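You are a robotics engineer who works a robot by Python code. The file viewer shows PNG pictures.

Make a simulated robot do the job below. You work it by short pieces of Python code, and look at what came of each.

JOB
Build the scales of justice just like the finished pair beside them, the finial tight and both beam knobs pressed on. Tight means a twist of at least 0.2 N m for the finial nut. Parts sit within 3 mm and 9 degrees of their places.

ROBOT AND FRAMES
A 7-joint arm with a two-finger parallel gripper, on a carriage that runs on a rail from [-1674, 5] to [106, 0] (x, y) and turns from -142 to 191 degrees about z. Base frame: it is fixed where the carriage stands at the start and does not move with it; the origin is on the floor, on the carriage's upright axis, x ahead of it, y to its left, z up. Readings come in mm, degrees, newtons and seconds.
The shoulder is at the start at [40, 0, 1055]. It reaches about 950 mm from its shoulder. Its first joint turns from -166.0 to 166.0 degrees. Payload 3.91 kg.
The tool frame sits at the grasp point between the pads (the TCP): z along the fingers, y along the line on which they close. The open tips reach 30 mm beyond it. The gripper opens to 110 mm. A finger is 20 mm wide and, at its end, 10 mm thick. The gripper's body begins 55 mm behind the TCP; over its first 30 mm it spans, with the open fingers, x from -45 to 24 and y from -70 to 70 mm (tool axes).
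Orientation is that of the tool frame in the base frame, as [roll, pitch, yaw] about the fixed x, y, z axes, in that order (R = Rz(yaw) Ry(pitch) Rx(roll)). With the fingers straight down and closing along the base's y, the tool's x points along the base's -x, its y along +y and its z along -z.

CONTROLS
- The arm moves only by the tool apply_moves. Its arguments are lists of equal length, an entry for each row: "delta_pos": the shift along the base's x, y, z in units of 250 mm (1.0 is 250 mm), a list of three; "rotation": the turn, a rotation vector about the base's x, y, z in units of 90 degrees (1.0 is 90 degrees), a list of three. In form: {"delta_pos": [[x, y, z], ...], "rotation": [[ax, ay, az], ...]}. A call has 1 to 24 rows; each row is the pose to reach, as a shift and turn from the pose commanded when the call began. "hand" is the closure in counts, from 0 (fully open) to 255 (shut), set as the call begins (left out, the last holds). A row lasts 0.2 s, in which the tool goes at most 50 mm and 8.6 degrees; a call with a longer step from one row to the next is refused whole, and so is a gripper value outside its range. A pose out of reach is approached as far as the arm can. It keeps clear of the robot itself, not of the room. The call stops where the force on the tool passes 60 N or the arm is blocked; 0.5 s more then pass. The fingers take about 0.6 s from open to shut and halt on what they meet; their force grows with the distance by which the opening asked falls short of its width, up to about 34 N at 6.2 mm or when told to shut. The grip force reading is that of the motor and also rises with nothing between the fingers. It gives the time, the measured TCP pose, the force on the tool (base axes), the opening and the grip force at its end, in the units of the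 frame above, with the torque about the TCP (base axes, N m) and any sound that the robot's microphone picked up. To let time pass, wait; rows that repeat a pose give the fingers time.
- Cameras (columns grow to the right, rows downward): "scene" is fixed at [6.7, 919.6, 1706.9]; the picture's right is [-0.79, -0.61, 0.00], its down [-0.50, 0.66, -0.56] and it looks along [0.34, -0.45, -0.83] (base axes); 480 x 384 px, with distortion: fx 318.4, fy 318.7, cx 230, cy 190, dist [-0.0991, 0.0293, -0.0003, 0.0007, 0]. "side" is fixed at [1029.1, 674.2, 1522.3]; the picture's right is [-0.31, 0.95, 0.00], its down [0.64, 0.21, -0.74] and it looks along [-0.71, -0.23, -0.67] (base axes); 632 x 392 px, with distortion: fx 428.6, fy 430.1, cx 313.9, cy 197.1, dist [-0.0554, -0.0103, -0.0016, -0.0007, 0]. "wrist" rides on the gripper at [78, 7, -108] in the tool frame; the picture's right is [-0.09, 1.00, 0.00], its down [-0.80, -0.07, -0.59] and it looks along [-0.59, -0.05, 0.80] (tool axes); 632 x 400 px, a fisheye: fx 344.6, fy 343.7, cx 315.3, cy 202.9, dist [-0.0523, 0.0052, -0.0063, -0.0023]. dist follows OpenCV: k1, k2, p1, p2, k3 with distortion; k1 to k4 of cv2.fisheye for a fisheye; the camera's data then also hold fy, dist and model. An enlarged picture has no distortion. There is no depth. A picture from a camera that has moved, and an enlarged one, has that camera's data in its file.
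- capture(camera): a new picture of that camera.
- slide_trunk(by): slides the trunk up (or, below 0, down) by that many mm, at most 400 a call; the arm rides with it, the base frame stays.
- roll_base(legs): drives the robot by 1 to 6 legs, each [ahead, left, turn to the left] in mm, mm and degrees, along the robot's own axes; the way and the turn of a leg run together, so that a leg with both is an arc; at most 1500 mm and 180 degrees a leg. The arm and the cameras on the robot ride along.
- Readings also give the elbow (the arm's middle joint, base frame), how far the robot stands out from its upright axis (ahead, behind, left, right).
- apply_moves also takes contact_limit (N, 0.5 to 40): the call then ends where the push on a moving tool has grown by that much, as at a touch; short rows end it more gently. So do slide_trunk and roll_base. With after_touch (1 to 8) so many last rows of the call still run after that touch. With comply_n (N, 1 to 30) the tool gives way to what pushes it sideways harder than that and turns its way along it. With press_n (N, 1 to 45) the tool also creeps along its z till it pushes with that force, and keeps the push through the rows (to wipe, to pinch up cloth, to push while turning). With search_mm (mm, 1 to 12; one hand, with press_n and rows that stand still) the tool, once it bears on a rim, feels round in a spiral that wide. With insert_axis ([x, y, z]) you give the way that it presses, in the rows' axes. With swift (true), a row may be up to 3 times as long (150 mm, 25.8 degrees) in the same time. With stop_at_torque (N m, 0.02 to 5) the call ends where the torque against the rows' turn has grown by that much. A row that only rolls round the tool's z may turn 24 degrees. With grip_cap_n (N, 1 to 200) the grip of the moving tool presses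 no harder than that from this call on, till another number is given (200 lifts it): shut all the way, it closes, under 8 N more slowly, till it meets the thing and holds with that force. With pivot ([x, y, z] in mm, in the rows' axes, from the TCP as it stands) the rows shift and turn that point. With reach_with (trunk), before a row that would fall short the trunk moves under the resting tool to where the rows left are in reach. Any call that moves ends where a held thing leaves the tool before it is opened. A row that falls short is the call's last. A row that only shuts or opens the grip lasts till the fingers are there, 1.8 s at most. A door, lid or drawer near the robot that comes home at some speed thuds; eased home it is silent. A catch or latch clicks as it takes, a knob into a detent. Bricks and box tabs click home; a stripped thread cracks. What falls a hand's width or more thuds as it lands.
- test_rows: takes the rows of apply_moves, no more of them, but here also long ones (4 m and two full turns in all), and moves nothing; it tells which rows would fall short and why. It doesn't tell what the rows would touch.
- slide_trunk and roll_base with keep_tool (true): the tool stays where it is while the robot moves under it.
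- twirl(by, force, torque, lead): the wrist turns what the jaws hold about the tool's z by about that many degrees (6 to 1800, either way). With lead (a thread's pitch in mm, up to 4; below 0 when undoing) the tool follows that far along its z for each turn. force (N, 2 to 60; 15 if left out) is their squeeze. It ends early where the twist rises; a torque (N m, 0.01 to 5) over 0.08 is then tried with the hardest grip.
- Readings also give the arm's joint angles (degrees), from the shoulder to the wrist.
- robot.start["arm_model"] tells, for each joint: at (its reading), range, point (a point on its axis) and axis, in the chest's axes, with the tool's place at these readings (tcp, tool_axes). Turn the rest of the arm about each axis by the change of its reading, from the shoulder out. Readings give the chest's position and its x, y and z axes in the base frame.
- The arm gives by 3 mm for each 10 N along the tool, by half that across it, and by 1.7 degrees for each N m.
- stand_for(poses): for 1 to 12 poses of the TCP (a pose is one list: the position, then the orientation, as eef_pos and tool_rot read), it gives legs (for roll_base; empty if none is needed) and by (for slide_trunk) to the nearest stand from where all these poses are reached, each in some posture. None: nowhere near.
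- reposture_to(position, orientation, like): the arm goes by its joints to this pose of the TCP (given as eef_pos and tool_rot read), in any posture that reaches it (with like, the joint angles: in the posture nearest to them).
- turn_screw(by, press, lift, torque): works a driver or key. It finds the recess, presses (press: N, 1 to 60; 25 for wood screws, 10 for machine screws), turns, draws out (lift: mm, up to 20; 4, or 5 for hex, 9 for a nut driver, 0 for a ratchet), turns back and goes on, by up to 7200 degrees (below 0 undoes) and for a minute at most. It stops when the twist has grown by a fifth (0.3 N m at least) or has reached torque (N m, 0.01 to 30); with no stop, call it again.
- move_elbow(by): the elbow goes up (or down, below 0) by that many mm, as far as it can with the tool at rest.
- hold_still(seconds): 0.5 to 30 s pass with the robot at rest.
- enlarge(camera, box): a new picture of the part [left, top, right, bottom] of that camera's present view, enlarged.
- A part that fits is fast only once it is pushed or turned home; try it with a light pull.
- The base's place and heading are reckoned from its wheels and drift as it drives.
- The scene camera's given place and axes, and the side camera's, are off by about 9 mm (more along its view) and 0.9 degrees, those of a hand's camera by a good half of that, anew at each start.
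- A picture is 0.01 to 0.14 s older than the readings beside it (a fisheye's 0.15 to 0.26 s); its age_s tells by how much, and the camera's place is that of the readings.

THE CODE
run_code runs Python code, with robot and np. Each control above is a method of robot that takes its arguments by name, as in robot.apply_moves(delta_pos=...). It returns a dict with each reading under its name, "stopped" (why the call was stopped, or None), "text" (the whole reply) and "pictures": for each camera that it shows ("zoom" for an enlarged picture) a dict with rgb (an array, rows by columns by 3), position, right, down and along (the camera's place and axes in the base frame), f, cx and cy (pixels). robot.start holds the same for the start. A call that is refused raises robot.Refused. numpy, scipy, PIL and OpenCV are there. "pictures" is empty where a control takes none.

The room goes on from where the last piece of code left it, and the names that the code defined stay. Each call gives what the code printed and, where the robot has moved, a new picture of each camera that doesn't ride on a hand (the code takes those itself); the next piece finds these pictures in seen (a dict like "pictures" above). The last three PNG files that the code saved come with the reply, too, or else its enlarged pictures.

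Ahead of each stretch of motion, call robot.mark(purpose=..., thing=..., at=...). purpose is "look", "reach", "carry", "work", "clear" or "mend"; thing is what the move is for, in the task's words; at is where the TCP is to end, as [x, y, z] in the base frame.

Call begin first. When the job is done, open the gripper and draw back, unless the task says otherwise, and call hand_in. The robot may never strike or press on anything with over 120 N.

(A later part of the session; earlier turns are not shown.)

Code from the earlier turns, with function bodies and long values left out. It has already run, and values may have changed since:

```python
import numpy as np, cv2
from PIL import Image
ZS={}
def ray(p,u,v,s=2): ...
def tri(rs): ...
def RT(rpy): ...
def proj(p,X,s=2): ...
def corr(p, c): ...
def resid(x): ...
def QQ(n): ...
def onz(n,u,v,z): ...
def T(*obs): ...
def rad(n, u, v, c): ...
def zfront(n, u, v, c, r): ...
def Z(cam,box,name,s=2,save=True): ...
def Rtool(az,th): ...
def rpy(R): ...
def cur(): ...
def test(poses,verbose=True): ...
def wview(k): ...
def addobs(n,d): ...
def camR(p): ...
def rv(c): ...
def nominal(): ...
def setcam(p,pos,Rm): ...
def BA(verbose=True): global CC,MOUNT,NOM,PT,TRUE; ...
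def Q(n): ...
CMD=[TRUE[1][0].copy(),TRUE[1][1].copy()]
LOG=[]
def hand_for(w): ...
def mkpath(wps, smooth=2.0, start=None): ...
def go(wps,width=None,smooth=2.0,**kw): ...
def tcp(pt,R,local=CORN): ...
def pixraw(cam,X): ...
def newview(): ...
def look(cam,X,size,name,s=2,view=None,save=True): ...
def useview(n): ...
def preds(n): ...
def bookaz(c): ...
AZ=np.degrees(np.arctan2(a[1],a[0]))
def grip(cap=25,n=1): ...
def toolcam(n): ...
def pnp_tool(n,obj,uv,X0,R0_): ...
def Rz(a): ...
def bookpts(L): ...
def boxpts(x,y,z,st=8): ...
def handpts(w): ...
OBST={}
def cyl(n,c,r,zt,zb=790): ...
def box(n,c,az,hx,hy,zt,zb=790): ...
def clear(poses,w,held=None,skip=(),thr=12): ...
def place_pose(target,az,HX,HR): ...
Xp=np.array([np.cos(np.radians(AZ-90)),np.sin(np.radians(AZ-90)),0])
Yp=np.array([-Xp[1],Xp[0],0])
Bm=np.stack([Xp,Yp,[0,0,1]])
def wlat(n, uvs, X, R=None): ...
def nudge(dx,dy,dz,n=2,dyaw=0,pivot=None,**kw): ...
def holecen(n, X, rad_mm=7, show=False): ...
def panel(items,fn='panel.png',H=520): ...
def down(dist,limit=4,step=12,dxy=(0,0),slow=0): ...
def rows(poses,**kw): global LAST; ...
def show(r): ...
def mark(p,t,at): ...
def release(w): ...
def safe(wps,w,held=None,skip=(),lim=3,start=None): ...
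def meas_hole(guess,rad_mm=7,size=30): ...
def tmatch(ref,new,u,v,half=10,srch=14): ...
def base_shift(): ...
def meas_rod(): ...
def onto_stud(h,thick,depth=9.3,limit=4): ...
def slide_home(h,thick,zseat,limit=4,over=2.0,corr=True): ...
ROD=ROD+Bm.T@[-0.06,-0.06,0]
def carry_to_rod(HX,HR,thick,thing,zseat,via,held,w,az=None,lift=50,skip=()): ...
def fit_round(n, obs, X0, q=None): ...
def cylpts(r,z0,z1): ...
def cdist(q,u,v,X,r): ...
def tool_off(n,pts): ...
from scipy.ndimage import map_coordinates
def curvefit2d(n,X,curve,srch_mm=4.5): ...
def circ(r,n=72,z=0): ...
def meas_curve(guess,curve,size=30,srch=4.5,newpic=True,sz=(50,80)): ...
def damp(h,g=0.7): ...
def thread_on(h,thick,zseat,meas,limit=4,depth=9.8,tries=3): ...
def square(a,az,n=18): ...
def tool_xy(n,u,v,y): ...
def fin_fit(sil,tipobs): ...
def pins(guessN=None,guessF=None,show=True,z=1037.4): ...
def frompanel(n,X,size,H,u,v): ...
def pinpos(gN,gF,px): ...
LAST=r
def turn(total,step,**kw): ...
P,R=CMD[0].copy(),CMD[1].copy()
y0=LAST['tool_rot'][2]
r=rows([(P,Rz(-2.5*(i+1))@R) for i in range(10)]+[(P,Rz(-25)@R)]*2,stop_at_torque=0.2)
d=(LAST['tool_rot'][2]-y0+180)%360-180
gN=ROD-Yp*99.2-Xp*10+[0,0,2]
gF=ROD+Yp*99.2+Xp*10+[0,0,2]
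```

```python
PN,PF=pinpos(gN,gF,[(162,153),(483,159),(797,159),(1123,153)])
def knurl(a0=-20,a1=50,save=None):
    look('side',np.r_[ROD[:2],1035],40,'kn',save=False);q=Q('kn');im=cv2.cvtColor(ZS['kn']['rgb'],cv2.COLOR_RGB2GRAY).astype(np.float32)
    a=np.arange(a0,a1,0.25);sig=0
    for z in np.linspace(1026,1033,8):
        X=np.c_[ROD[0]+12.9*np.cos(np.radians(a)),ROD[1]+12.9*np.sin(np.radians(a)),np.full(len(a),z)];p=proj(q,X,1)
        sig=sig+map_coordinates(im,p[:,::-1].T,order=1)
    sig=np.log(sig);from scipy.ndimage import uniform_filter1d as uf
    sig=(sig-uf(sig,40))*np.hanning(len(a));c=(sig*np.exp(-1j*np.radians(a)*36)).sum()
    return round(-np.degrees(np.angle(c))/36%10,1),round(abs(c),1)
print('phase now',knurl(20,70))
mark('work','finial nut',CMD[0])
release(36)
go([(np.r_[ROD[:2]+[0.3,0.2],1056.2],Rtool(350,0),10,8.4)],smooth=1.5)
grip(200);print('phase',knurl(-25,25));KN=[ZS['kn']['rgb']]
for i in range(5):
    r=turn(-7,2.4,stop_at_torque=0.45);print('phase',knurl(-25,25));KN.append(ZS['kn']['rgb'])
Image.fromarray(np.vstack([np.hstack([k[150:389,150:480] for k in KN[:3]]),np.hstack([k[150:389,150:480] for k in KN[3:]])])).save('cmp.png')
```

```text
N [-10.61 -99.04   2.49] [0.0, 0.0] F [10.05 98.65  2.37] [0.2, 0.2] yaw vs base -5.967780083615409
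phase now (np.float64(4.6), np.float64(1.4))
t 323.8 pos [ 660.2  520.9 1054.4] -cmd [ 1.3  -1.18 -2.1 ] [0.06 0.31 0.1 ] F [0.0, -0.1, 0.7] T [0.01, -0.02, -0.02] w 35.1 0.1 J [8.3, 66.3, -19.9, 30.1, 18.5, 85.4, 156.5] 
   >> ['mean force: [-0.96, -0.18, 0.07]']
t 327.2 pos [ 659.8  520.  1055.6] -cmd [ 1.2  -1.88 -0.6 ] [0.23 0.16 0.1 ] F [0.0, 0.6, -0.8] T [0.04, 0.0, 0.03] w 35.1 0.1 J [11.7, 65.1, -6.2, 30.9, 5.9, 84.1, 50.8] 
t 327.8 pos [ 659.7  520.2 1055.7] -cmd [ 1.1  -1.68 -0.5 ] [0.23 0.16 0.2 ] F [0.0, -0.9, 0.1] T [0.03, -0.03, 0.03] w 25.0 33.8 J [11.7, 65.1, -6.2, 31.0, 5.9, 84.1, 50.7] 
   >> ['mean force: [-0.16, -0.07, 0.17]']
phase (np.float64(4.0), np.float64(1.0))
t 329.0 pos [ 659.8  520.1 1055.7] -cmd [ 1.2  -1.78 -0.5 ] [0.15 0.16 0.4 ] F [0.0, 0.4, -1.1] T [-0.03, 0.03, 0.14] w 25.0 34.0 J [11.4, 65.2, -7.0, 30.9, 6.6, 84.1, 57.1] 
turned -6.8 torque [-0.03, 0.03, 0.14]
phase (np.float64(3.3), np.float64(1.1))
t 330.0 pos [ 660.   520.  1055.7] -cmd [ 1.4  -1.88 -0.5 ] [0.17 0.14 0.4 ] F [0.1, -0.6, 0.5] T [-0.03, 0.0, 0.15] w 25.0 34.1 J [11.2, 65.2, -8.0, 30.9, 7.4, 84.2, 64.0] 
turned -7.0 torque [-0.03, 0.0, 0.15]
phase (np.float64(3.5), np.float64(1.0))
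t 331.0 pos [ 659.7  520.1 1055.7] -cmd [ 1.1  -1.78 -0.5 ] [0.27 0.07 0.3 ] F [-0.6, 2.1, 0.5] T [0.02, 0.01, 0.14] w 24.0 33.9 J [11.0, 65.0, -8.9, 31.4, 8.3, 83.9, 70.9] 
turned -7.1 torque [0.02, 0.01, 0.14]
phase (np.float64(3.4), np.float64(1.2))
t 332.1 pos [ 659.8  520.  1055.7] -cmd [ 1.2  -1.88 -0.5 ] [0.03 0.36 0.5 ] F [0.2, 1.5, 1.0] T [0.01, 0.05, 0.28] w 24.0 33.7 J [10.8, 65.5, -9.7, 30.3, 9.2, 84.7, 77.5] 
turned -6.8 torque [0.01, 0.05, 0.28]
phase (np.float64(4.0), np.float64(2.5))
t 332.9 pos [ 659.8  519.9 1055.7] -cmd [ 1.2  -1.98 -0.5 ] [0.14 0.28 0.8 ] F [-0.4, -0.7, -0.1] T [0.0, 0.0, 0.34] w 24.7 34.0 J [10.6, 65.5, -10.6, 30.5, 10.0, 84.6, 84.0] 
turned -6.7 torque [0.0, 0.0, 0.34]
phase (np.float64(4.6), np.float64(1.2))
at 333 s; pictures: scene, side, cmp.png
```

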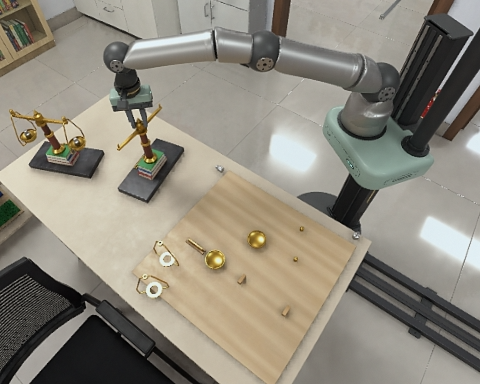

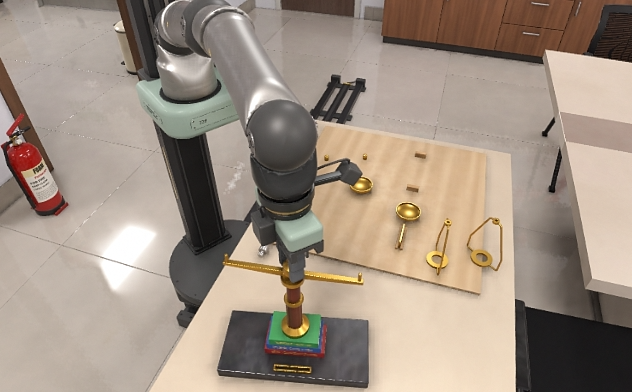

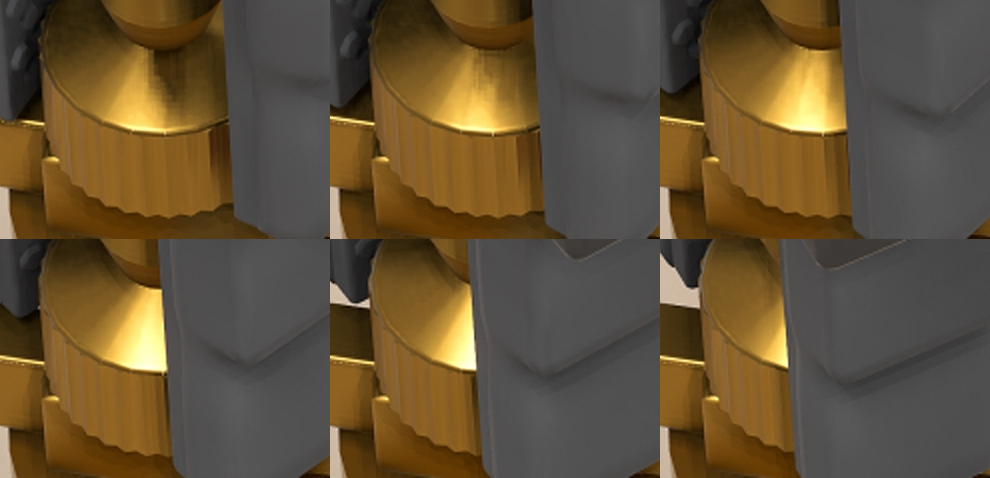

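```python
for k,v in OBST.items(): print(k,v)
a=robot.capture(camera='side')['pictures']['side']['rgb'];b=robot.capture(camera='scene')['pictures']['scene']['rgb']
Image.fromarray(a).resize((1264,784),Image.LANCZOS).save('a.png');Image.fromarray(b).resize((960,768),Image.LANCZOS).save('b.png')
```

```text
rod ('c', array([658.28, 521.55]), 5, 790, 1036)
base ('b', array([658.94, 521.56]), (np.float64(102.69601674500362), 128, 60), 790, 824)
pan1 ('c', array([203.31, 533.68]), 29, 790, 827)
pan2 ('c', array([264.61, 661.71]), 29, 790, 827)
h1 ('b', array([382.82, 743.58]), (8, 43, 8), 790, 927)
h2 ('b', array([349.41, 835.23]), (50, 43, 8), 790, 927)
w1 ('c', array([-39.23, 333.3 ]), 10, 790, 832)
w2 ('c', array([472., 376.]), 16, 790, 822)
knob1 ('c', array([112.27, 415.62]), 6, 790, 824)
knob2 ('c', array([ 76.26, 514.91]), 6, 790, 824)
plate ('b', array([342., 658.]), (0, 35, 9), 790, 830)
model ('b', array([961.03, 691.71]), (25, 130, 60), 790, 1062)
books ('b', array([658.94, 521.56]), (np.float64(102.69601674500362), 52, 28), 790, 871)
stack ('c', array([658.3 , 521.68]), 24, 790, 887)
stack2 ('c', array([658.3 , 521.68]), 13, 790, 948)
stack3 ('c', array([658.3 , 521.68]), 16, 790, 957)
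stack4 ('c', array([658.3 , 521.68]), 11, 790, 999)
stack5 ('c', array([658.3 , 521.68]), 18, 790, 1012)
blocks ('b', array([ 94., 660.]), (0, 80, 15), 790, 824)
beam ('b', array([658.3 , 521.68]), (np.float64(102.69601674500362), 106, 4), 1012, 1024)
pinN ('c', array([680.2 , 424.46]), 3, 1020, 1039)
pinF ('c', array([636.4 , 618.89]), 3, 1020, 1039)
at 333 s; pictures: a.png, b.png
```

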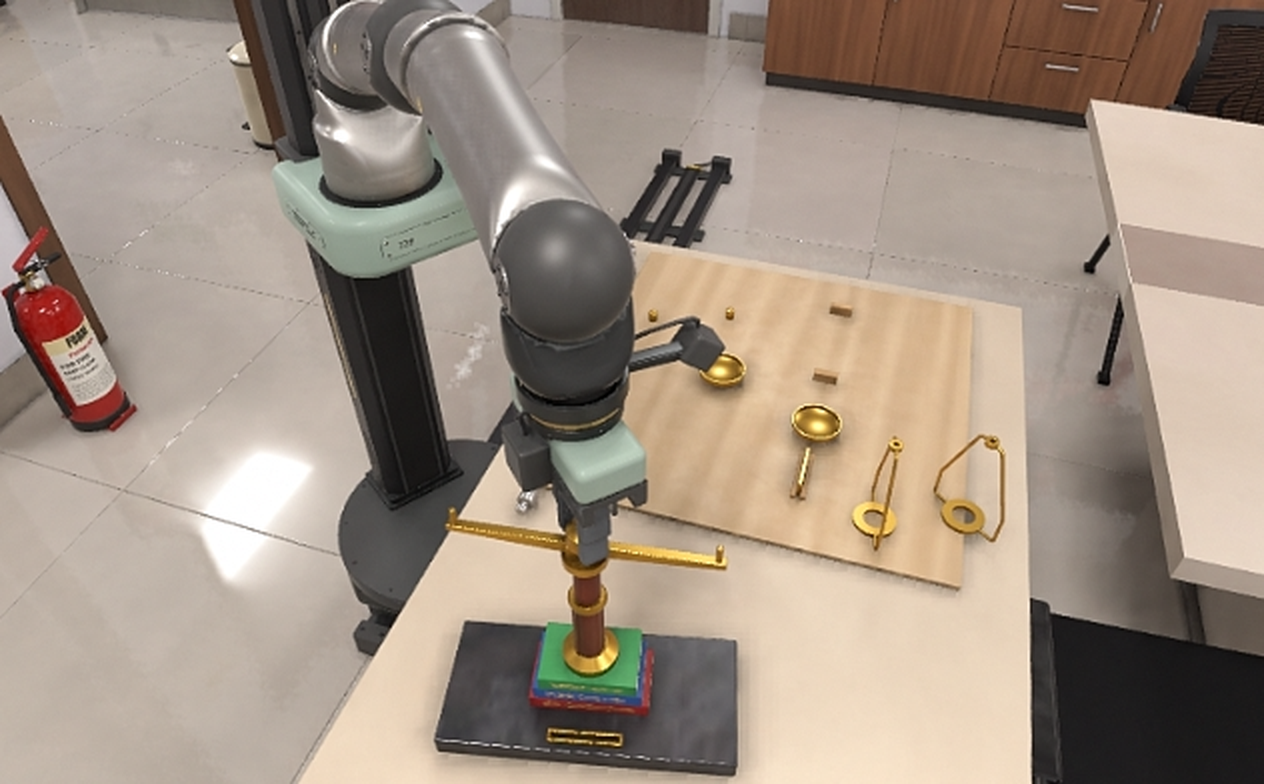

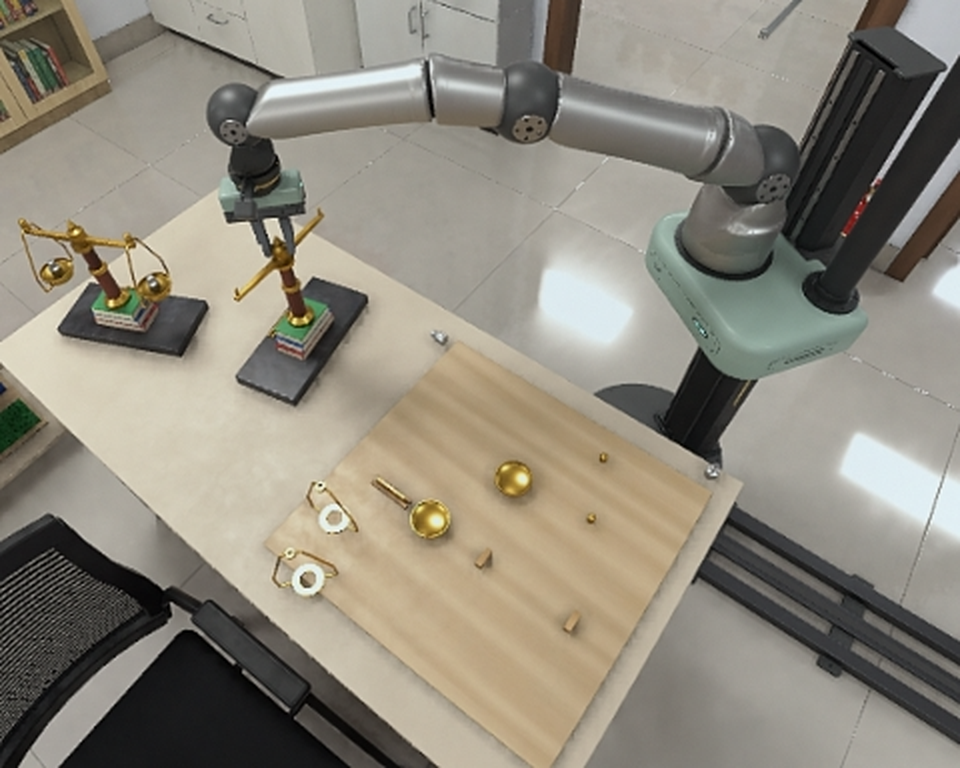

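```python
mark('mend','beam',[658.4,521.7,1047])
k0=knurl() if False else None
r=rows([(CMD[0],CMD[1])],hand=hand_for(60))
r=go([([658.5,521.8,1047.0],Rtool(333,0),6,6)],smooth=1.0)
gN=ROD-Yp*99.0-Xp*10.4+[0,0,2.3];gF=ROD+Yp*98.8+Xp*10.1+[0,0,2.3]
look('side',[658.3,521.7,1025],110,'s1');look('scene',[658.3,521.7,1025],130,'s2')
look('wrist',[658.3,521.7,1020],110,'w1',view=newview())
```

```text
t 333.4 pos [ 659.9  520.  1055.8] -cmd [ 1.3  -1.88 -0.4 ] [0.14 0.28 0.3 ] F [-0.1, -0.3, -0.4] T [0.02, 0.01, 0.0] w 59.6 0.0 J [10.6, 65.5, -10.6, 30.5, 10.0, 84.6, 84.4] 
   >> ['mean force: [0.04, -0.19, -0.05]']
t 334.7 pos [ 660.3  519.9 1046.4] -cmd [ 1.8 -1.9 -0.6] [0.   0.45 0.3 ] F [0.3, 1.1, 0.6] T [-0.01, 0.03, 0.0] w 59.6 0.1 J [11.1, 65.4, -8.3, 31.9, 7.9, 83.3, 66.9] 
at 335 s; pictures: scene, side, s1.png, s2.png, w1.png
```

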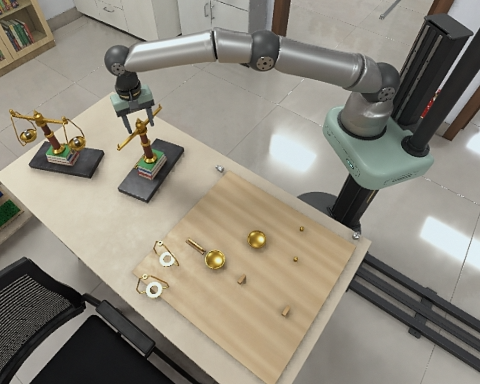

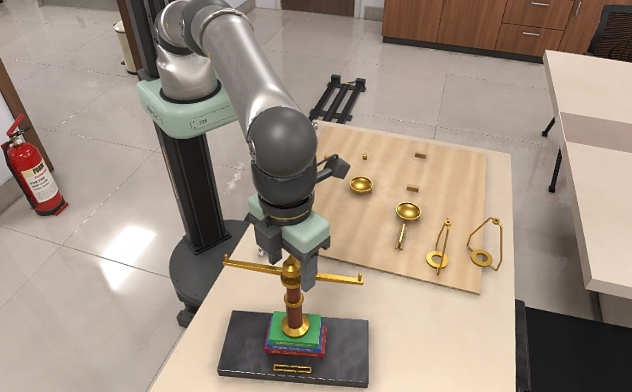

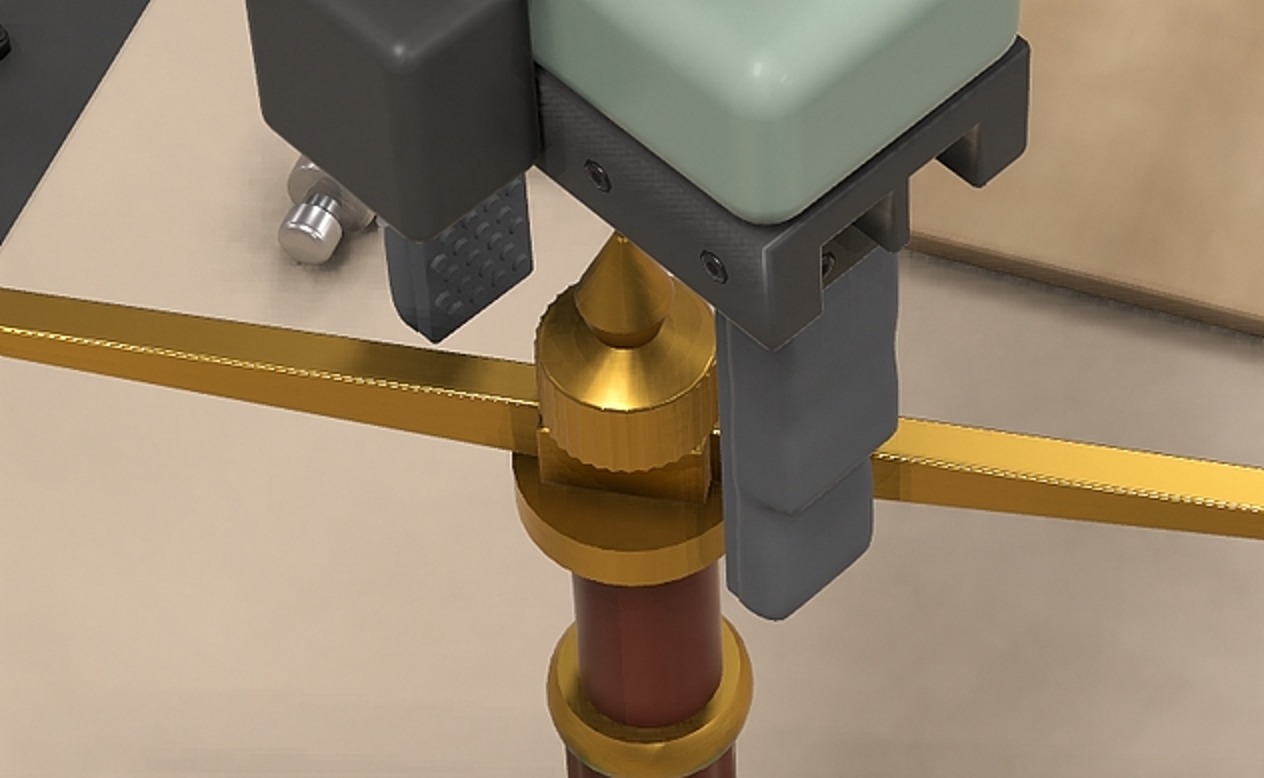

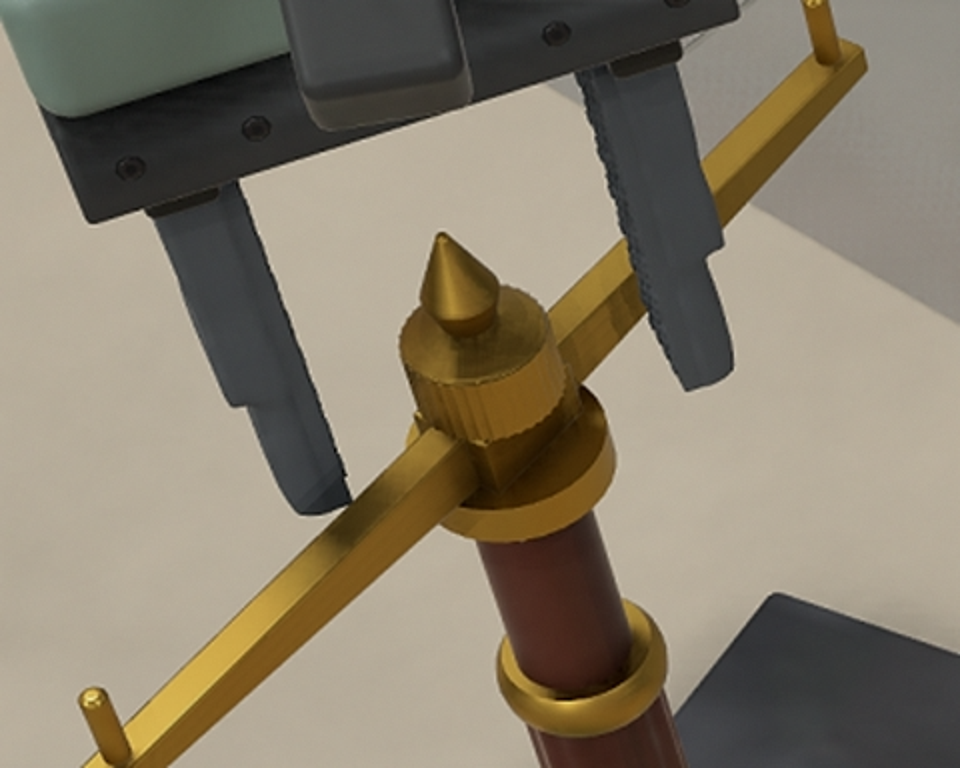

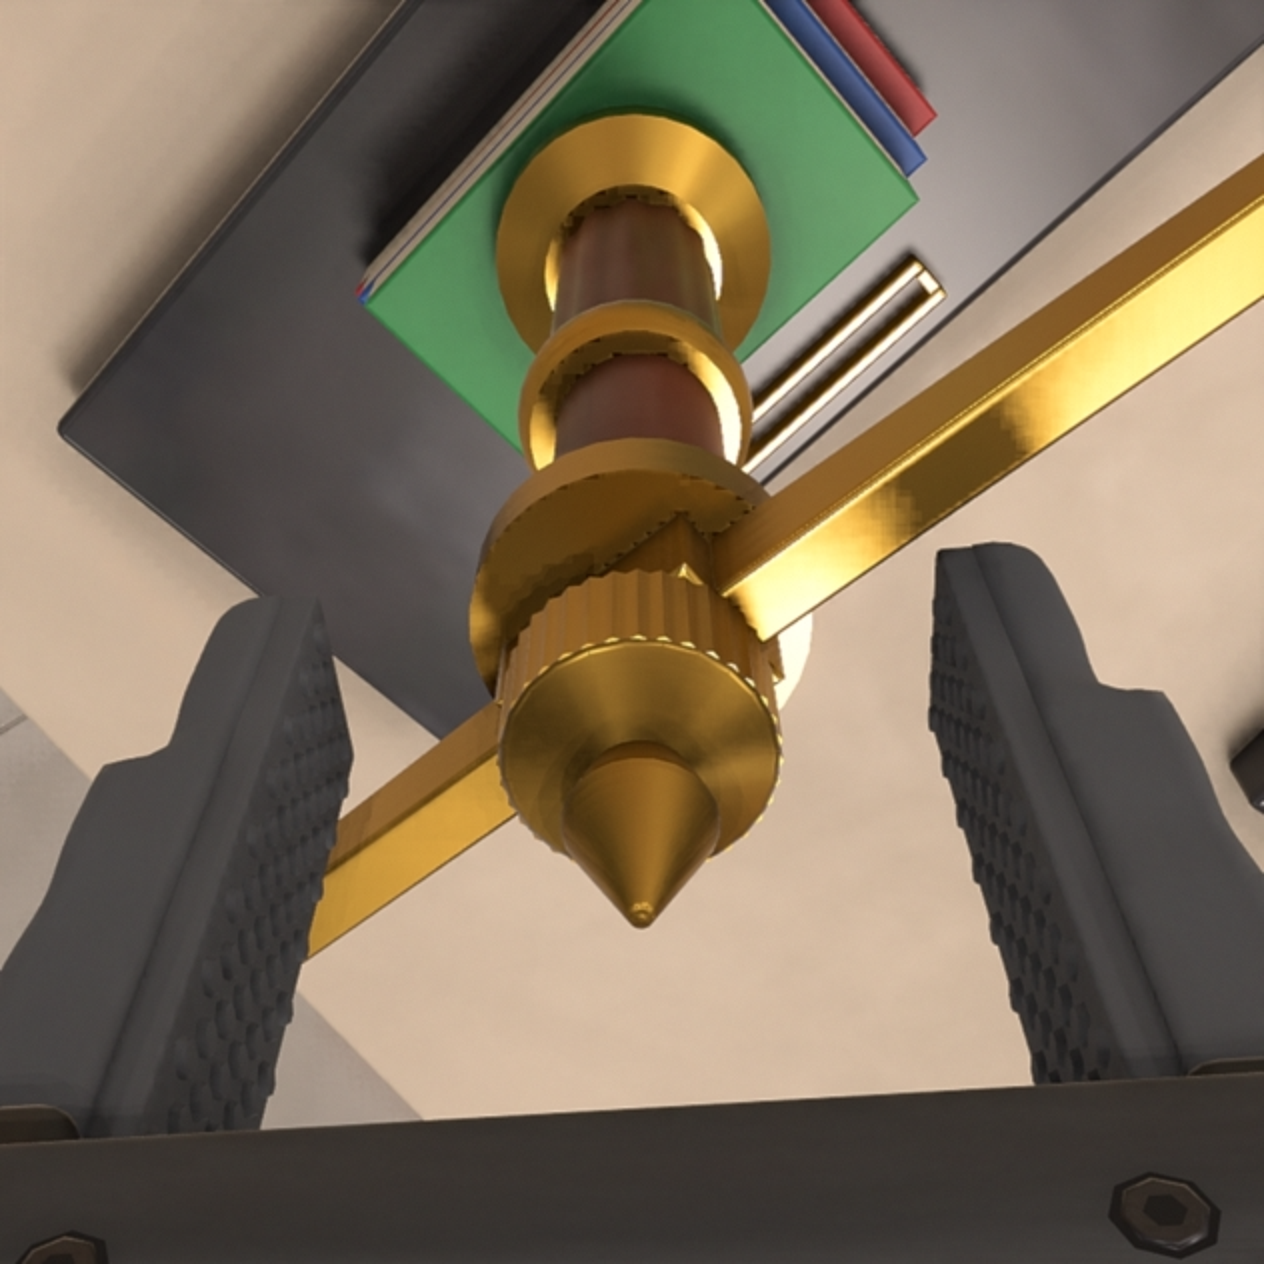

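```python
print('knurl',knurl())
pins(gN,gF)
import shutil;shutil.copy('panel.png','p0.png')
r=turn(12,2.5,stop_at_torque=0.8)
print('knurl',knurl())
pins(gN,gF)
Image.fromarray(np.vstack([np.array(Image.open('p0.png')),np.array(Image.open('panel.png'))])).save('panel.png')
```

```text
knurl (np.float64(4.9), np.float64(1.4))
t 336.1 pos [ 661.3  519.1 1044.4] -cmd [ 2.8 -2.7 -2.6] [ 0.19 -0.05 -0.4 ] F [-0.7, -0.8, 0.3] T [0.01, -0.02, -0.18] w 60.2 0.7 J [11.4, 64.7, -6.8, 33.4, 6.5, 82.0, 55.9] 
turned 11.3 torque [0.01, -0.02, -0.18]
knurl (np.float64(7.2), np.float64(1.2))
at 336 s; pictures: scene, side, p0.png, panel.png
```

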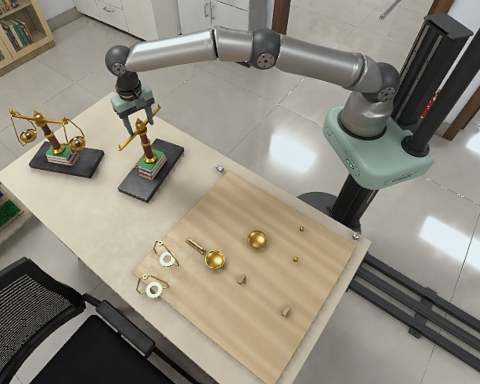

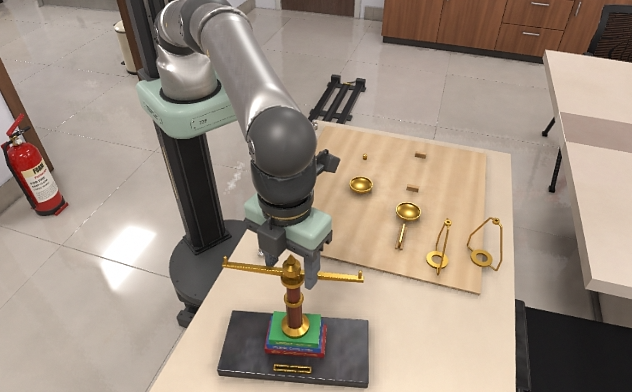

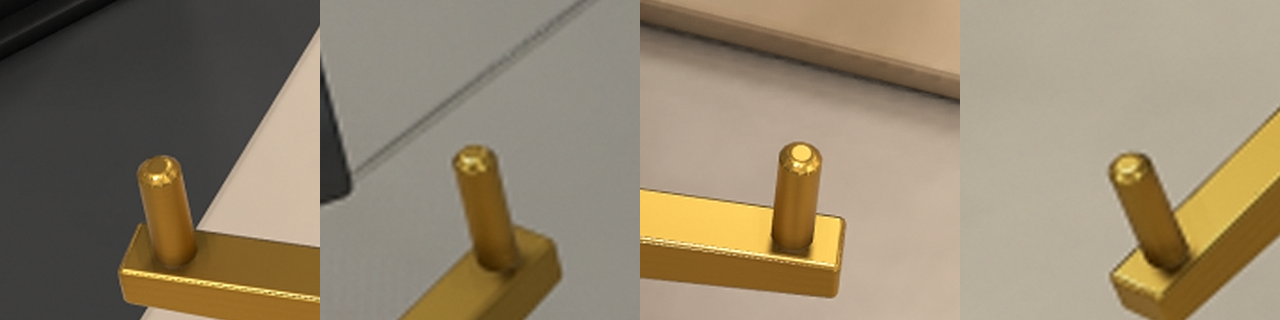

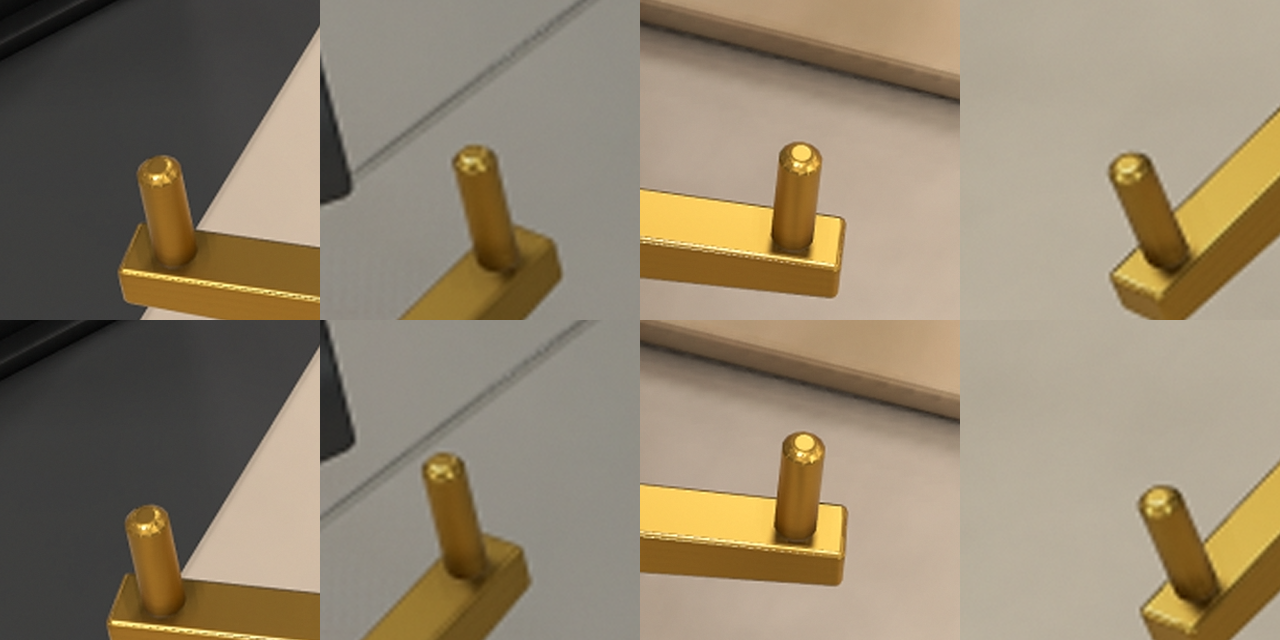

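```python
PN,PF=pinpos(gN,gF,[(146,515-320),(442,463-320),(805,442-320),(1158,496-320)])
for i in range(3): print(knurl())
# template tracker for pin tops in side+scene
TPL={}
def pin_tpl(N,F):
    for i,g in enumerate([N,F]):
        for n in('ps%d'%i,'pc%d'%i):
            TPL[n]=patch(n,g,7)
def patch(n,X,size,k=12):
    q=Q(n);c=proj(q,X,1)[0];sc=q['f']/((X-q['position'])@q['along']);H=int(size*k);kk=k/sc
    M=np.array([[kk,0,H/2-kk*c[0]],[0,kk,H/2-kk*c[1]]]);return cv2.warpAffine(ZS[n]['rgb'],M,(H,H),flags=cv2.INTER_CUBIC)
def track_pins(N,F):
    out=[]
    for i,g in enumerate([N,F]):
        look('side',g,45,'ps%d'%i,save=False);look('scene',g,70,'pc%d'%i,save=False);ob=[]
        for n in('ps%d'%i,'pc%d'%i):
            big=patch(n,g,30);res=cv2.matchTemplate(big,TPL[n],cv2.TM_CCOEFF_NORMED);_,mx,_,loc=cv2.minMaxLoc(res)
            ob.append(frompanel(n,g,30,360,loc[0]+42,loc[1]+42))
        X,e=T(*ob);out.append(X);print('  pin',i,np.round(Bm@(X-ROD),2),np.round(e,2),round(mx,2))
    y=np.degrees(np.arctan2(*(out[1]-out[0])[1::-1]))-AZ;print('beam yaw',round(y,2));return out[0],out[1],y
pin_tpl(PN,PF)
PN,PF,y=track_pins(PN,PF)
print(LAST['wrist_torque'])
look('wrist',[658.3,521.7,1025],60,'w1',view=newview())
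```

```text
N [ -5.16 -99.37   2.51] [0.1, 0.1] F [ 4.68 99.23  2.39] [0.1, 0.1] yaw vs base -2.8358083601379036
(np.float64(7.1), np.float64(1.2))
(np.float64(7.2), np.float64(1.2))
(np.float64(7.2), np.float64(1.2))
  pin 0 [ -5.17 -99.32   2.53] [0. 0.] 0.98
  pin 1 [ 4.63 99.25  2.45] [0. 0.] 0.99
beam yaw -2.83
[0.01, -0.02, -0.18]
at 336 s; pictures: w1.png
```

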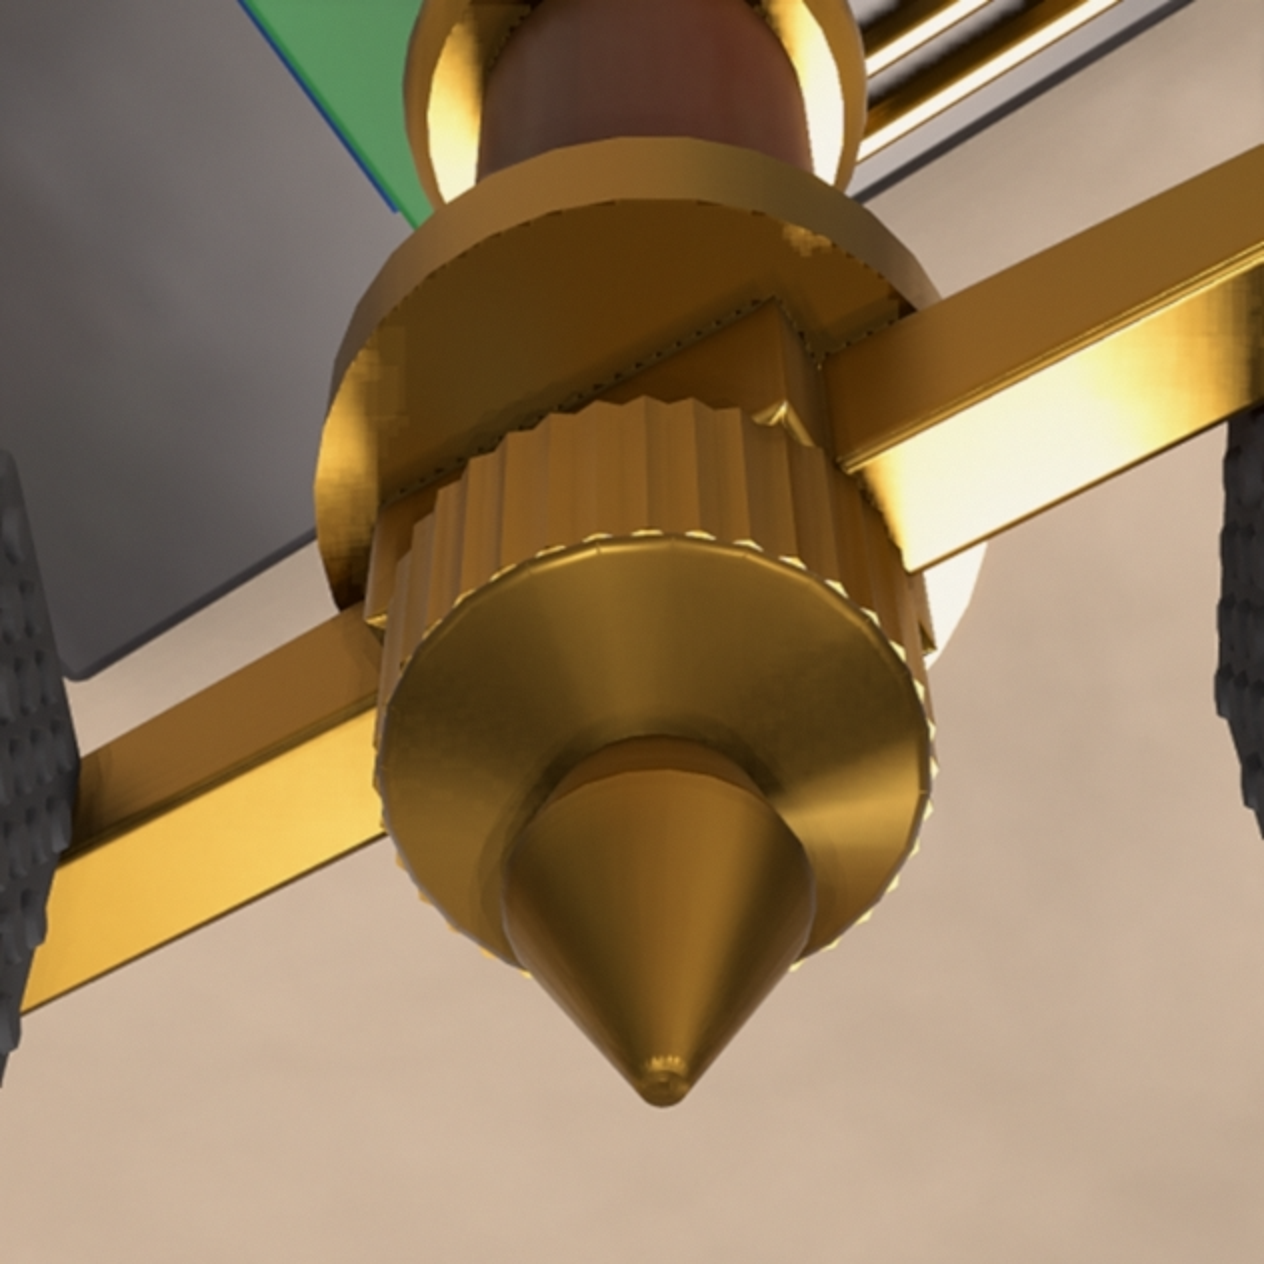

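```python
r=turn(3.0,1.5,stop_at_torque=0.8)
print('knurl',knurl())
PN,PF,y=track_pins(PN+Xp*4,PF-Xp*4)
```

```text
t 336.8 pos [ 661.4  519.1 1044.4] -cmd [ 2.9 -2.7 -2.6] [ 0.31  0.03 -0.4 ] F [0.4, -0.3, -0.1] T [0.02, 0.0, -0.12] w 60.2 0.6 J [11.5, 64.7, -6.4, 33.4, 6.1, 82.0, 53.1] 
turned 3.0 torque [0.02, 0.0, -0.12]
knurl (np.float64(10.0), np.float64(1.1))
  pin 0 [ -0.15 -99.41   2.61] [0. 0.] 0.94
  pin 1 [-0.35 99.31  2.31] [0. 0.] 0.99
beam yaw 0.06
at 337 s; pictures: scene, side, 438_zoom.png, 439_zoom.png, 440_zoom.png
```

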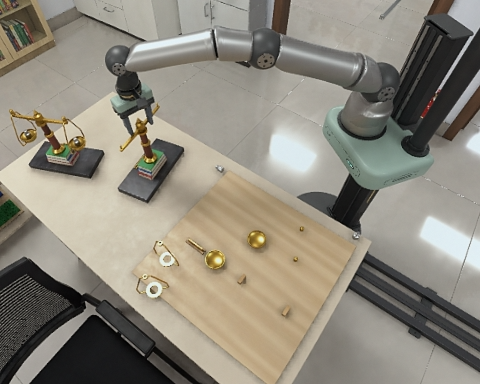

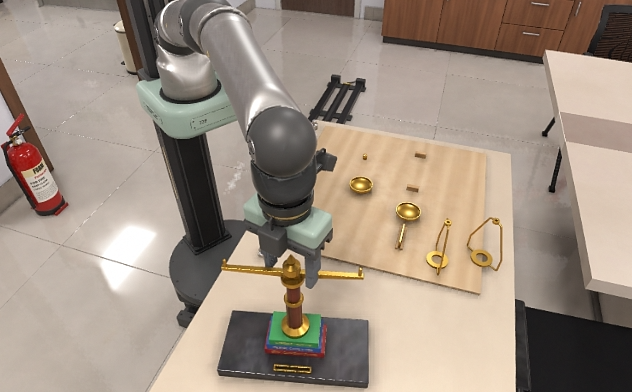

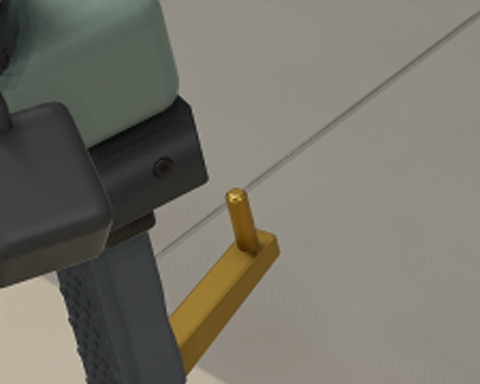

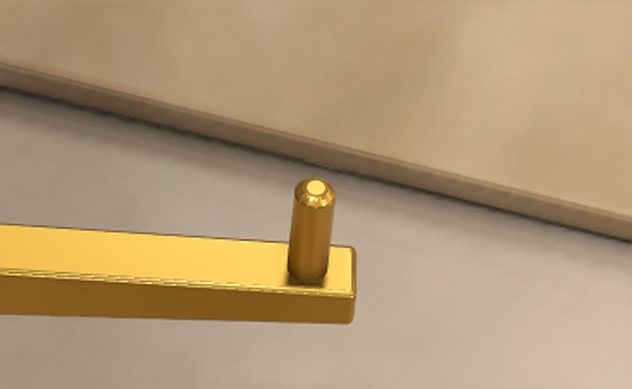

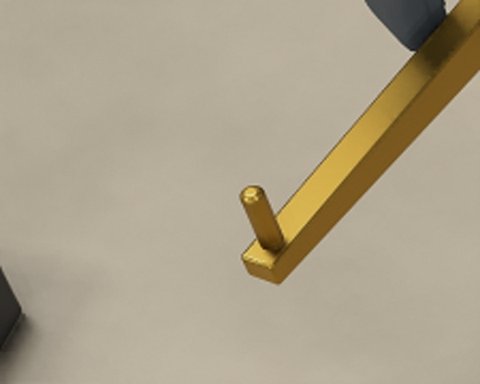

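```python
r=robot.hold_still(seconds=0.5);print(r['text'])
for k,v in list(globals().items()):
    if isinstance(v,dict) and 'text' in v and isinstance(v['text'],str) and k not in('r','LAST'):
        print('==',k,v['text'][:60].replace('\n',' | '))
print([ (l[0],np.round(l[1][2],1)) for l in LOG[-30:]])
```

```text
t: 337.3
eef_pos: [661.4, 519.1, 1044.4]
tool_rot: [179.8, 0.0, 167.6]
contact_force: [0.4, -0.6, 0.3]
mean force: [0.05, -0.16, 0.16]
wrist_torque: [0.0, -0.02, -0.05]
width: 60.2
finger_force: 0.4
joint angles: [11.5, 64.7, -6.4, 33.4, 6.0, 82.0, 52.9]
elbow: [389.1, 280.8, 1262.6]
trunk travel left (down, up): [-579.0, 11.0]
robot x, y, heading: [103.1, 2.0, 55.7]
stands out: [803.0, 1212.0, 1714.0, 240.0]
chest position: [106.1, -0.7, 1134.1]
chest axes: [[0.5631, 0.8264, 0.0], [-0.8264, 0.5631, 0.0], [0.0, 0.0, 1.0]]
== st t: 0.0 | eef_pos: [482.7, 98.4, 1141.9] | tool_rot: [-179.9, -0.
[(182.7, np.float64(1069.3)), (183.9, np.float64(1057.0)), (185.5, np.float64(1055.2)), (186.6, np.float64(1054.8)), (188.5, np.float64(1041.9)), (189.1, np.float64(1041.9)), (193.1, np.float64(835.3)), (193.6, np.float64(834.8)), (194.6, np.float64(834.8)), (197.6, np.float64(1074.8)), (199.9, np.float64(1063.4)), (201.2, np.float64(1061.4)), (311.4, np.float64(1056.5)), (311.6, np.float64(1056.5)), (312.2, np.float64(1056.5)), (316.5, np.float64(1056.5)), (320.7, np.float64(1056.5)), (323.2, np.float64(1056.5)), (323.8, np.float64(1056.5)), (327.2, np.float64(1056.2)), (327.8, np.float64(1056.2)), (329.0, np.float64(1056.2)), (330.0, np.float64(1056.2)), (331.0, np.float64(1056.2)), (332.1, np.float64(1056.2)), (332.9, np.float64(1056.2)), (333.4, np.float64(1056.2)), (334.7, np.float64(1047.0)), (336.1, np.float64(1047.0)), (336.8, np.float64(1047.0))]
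at 337 s; pictures: scene, side
```

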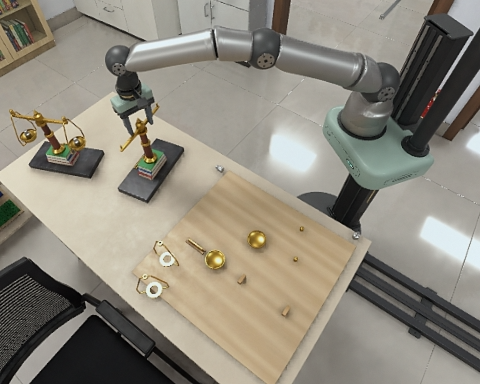

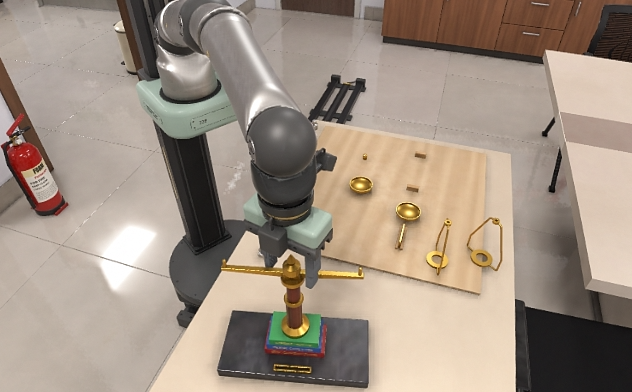

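```python
r=turn(4.4,2.2,stop_at_torque=0.17)
print(r['stopped'])
print('knurl',knurl())
PN,PF,y=track_pins(PN+Xp*5,PF-Xp*5)
Image.fromarray(ZS['kn']['rgb']).save('kn.png')
```

```text
t 338.0 pos [ 661.3  519.1 1044.4] -cmd [ 2.8 -2.7 -2.6] [ 0.2  -0.04  0.6 ] F [0.3, 0.1, -0.3] T [0.01, -0.03, 0.02] w 59.6 0.0 J [11.6, 64.7, -6.3, 33.4, 6.0, 82.0, 52.1] STOP stopped in row 2: the torque grew by the amount asked; the commanded pose is now the measured one
turned 1.0 torque [0.01, -0.03, 0.02]
stopped in row 2: the torque grew by the amount asked; the commanded pose is now the measured one
knurl (np.float64(2.1), np.float64(0.8))
  pin 0 [  3.8  -99.37   2.54] [0. 0.] 0.91
  pin 1 [-4.28 99.27  2.35] [0.1 0.1] 0.99
beam yaw 2.33
at 338 s; pictures: scene, side, kn.png
```

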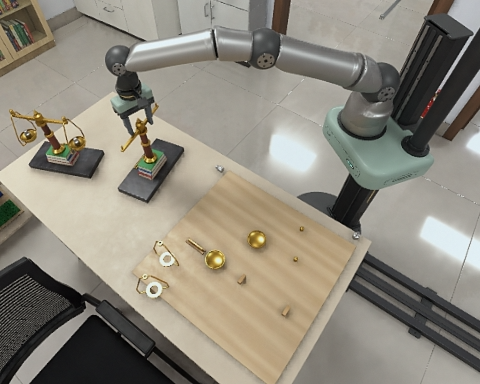

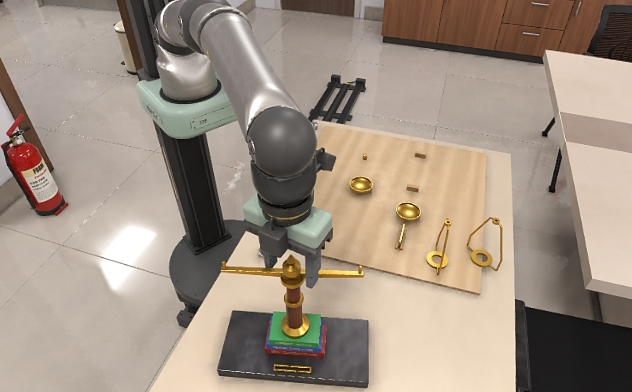

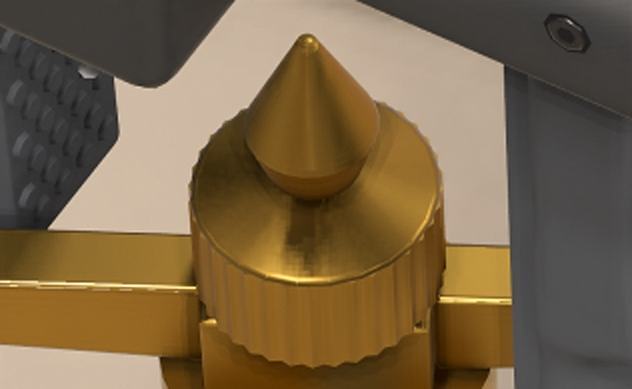

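```python
print(CMD[0])
mark('work','finial nut',[658.6,521.9,1056.2])
r=go([([658.6,521.9,1056.3],Rtool(325,0),4,10)],smooth=0.5) if False else None
ps=[(np.array([658.55,521.85,1051.5]),Rtool(341,0)),(np.array([658.6,521.9,1056.0]),Rtool(333,0)),(np.array([658.6,521.9,1056.3]),Rtool(325,0))]
r=rows(ps,hand=hand_for(56))
look('wrist',[658.3,521.7,1030],90,'w1',view=newview())
look('side',[658.3,521.7,1030],80,'s1')
```

```text
[ 658.5  521.8 1047. ]
t 339.0 pos [ 661.2  519.3 1053.3] -cmd [ 2.6 -2.6 -3. ] [ 0.08 -0.06 -0.6 ] F [-0.3, -0.2, 0.0] T [0.0, -0.03, 0.0] w 55.7 0.1 J [10.7, 64.6, -9.6, 32.4, 8.8, 83.2, 75.3]
at 339 s; pictures: scene, side, w1.png, s1.png
```

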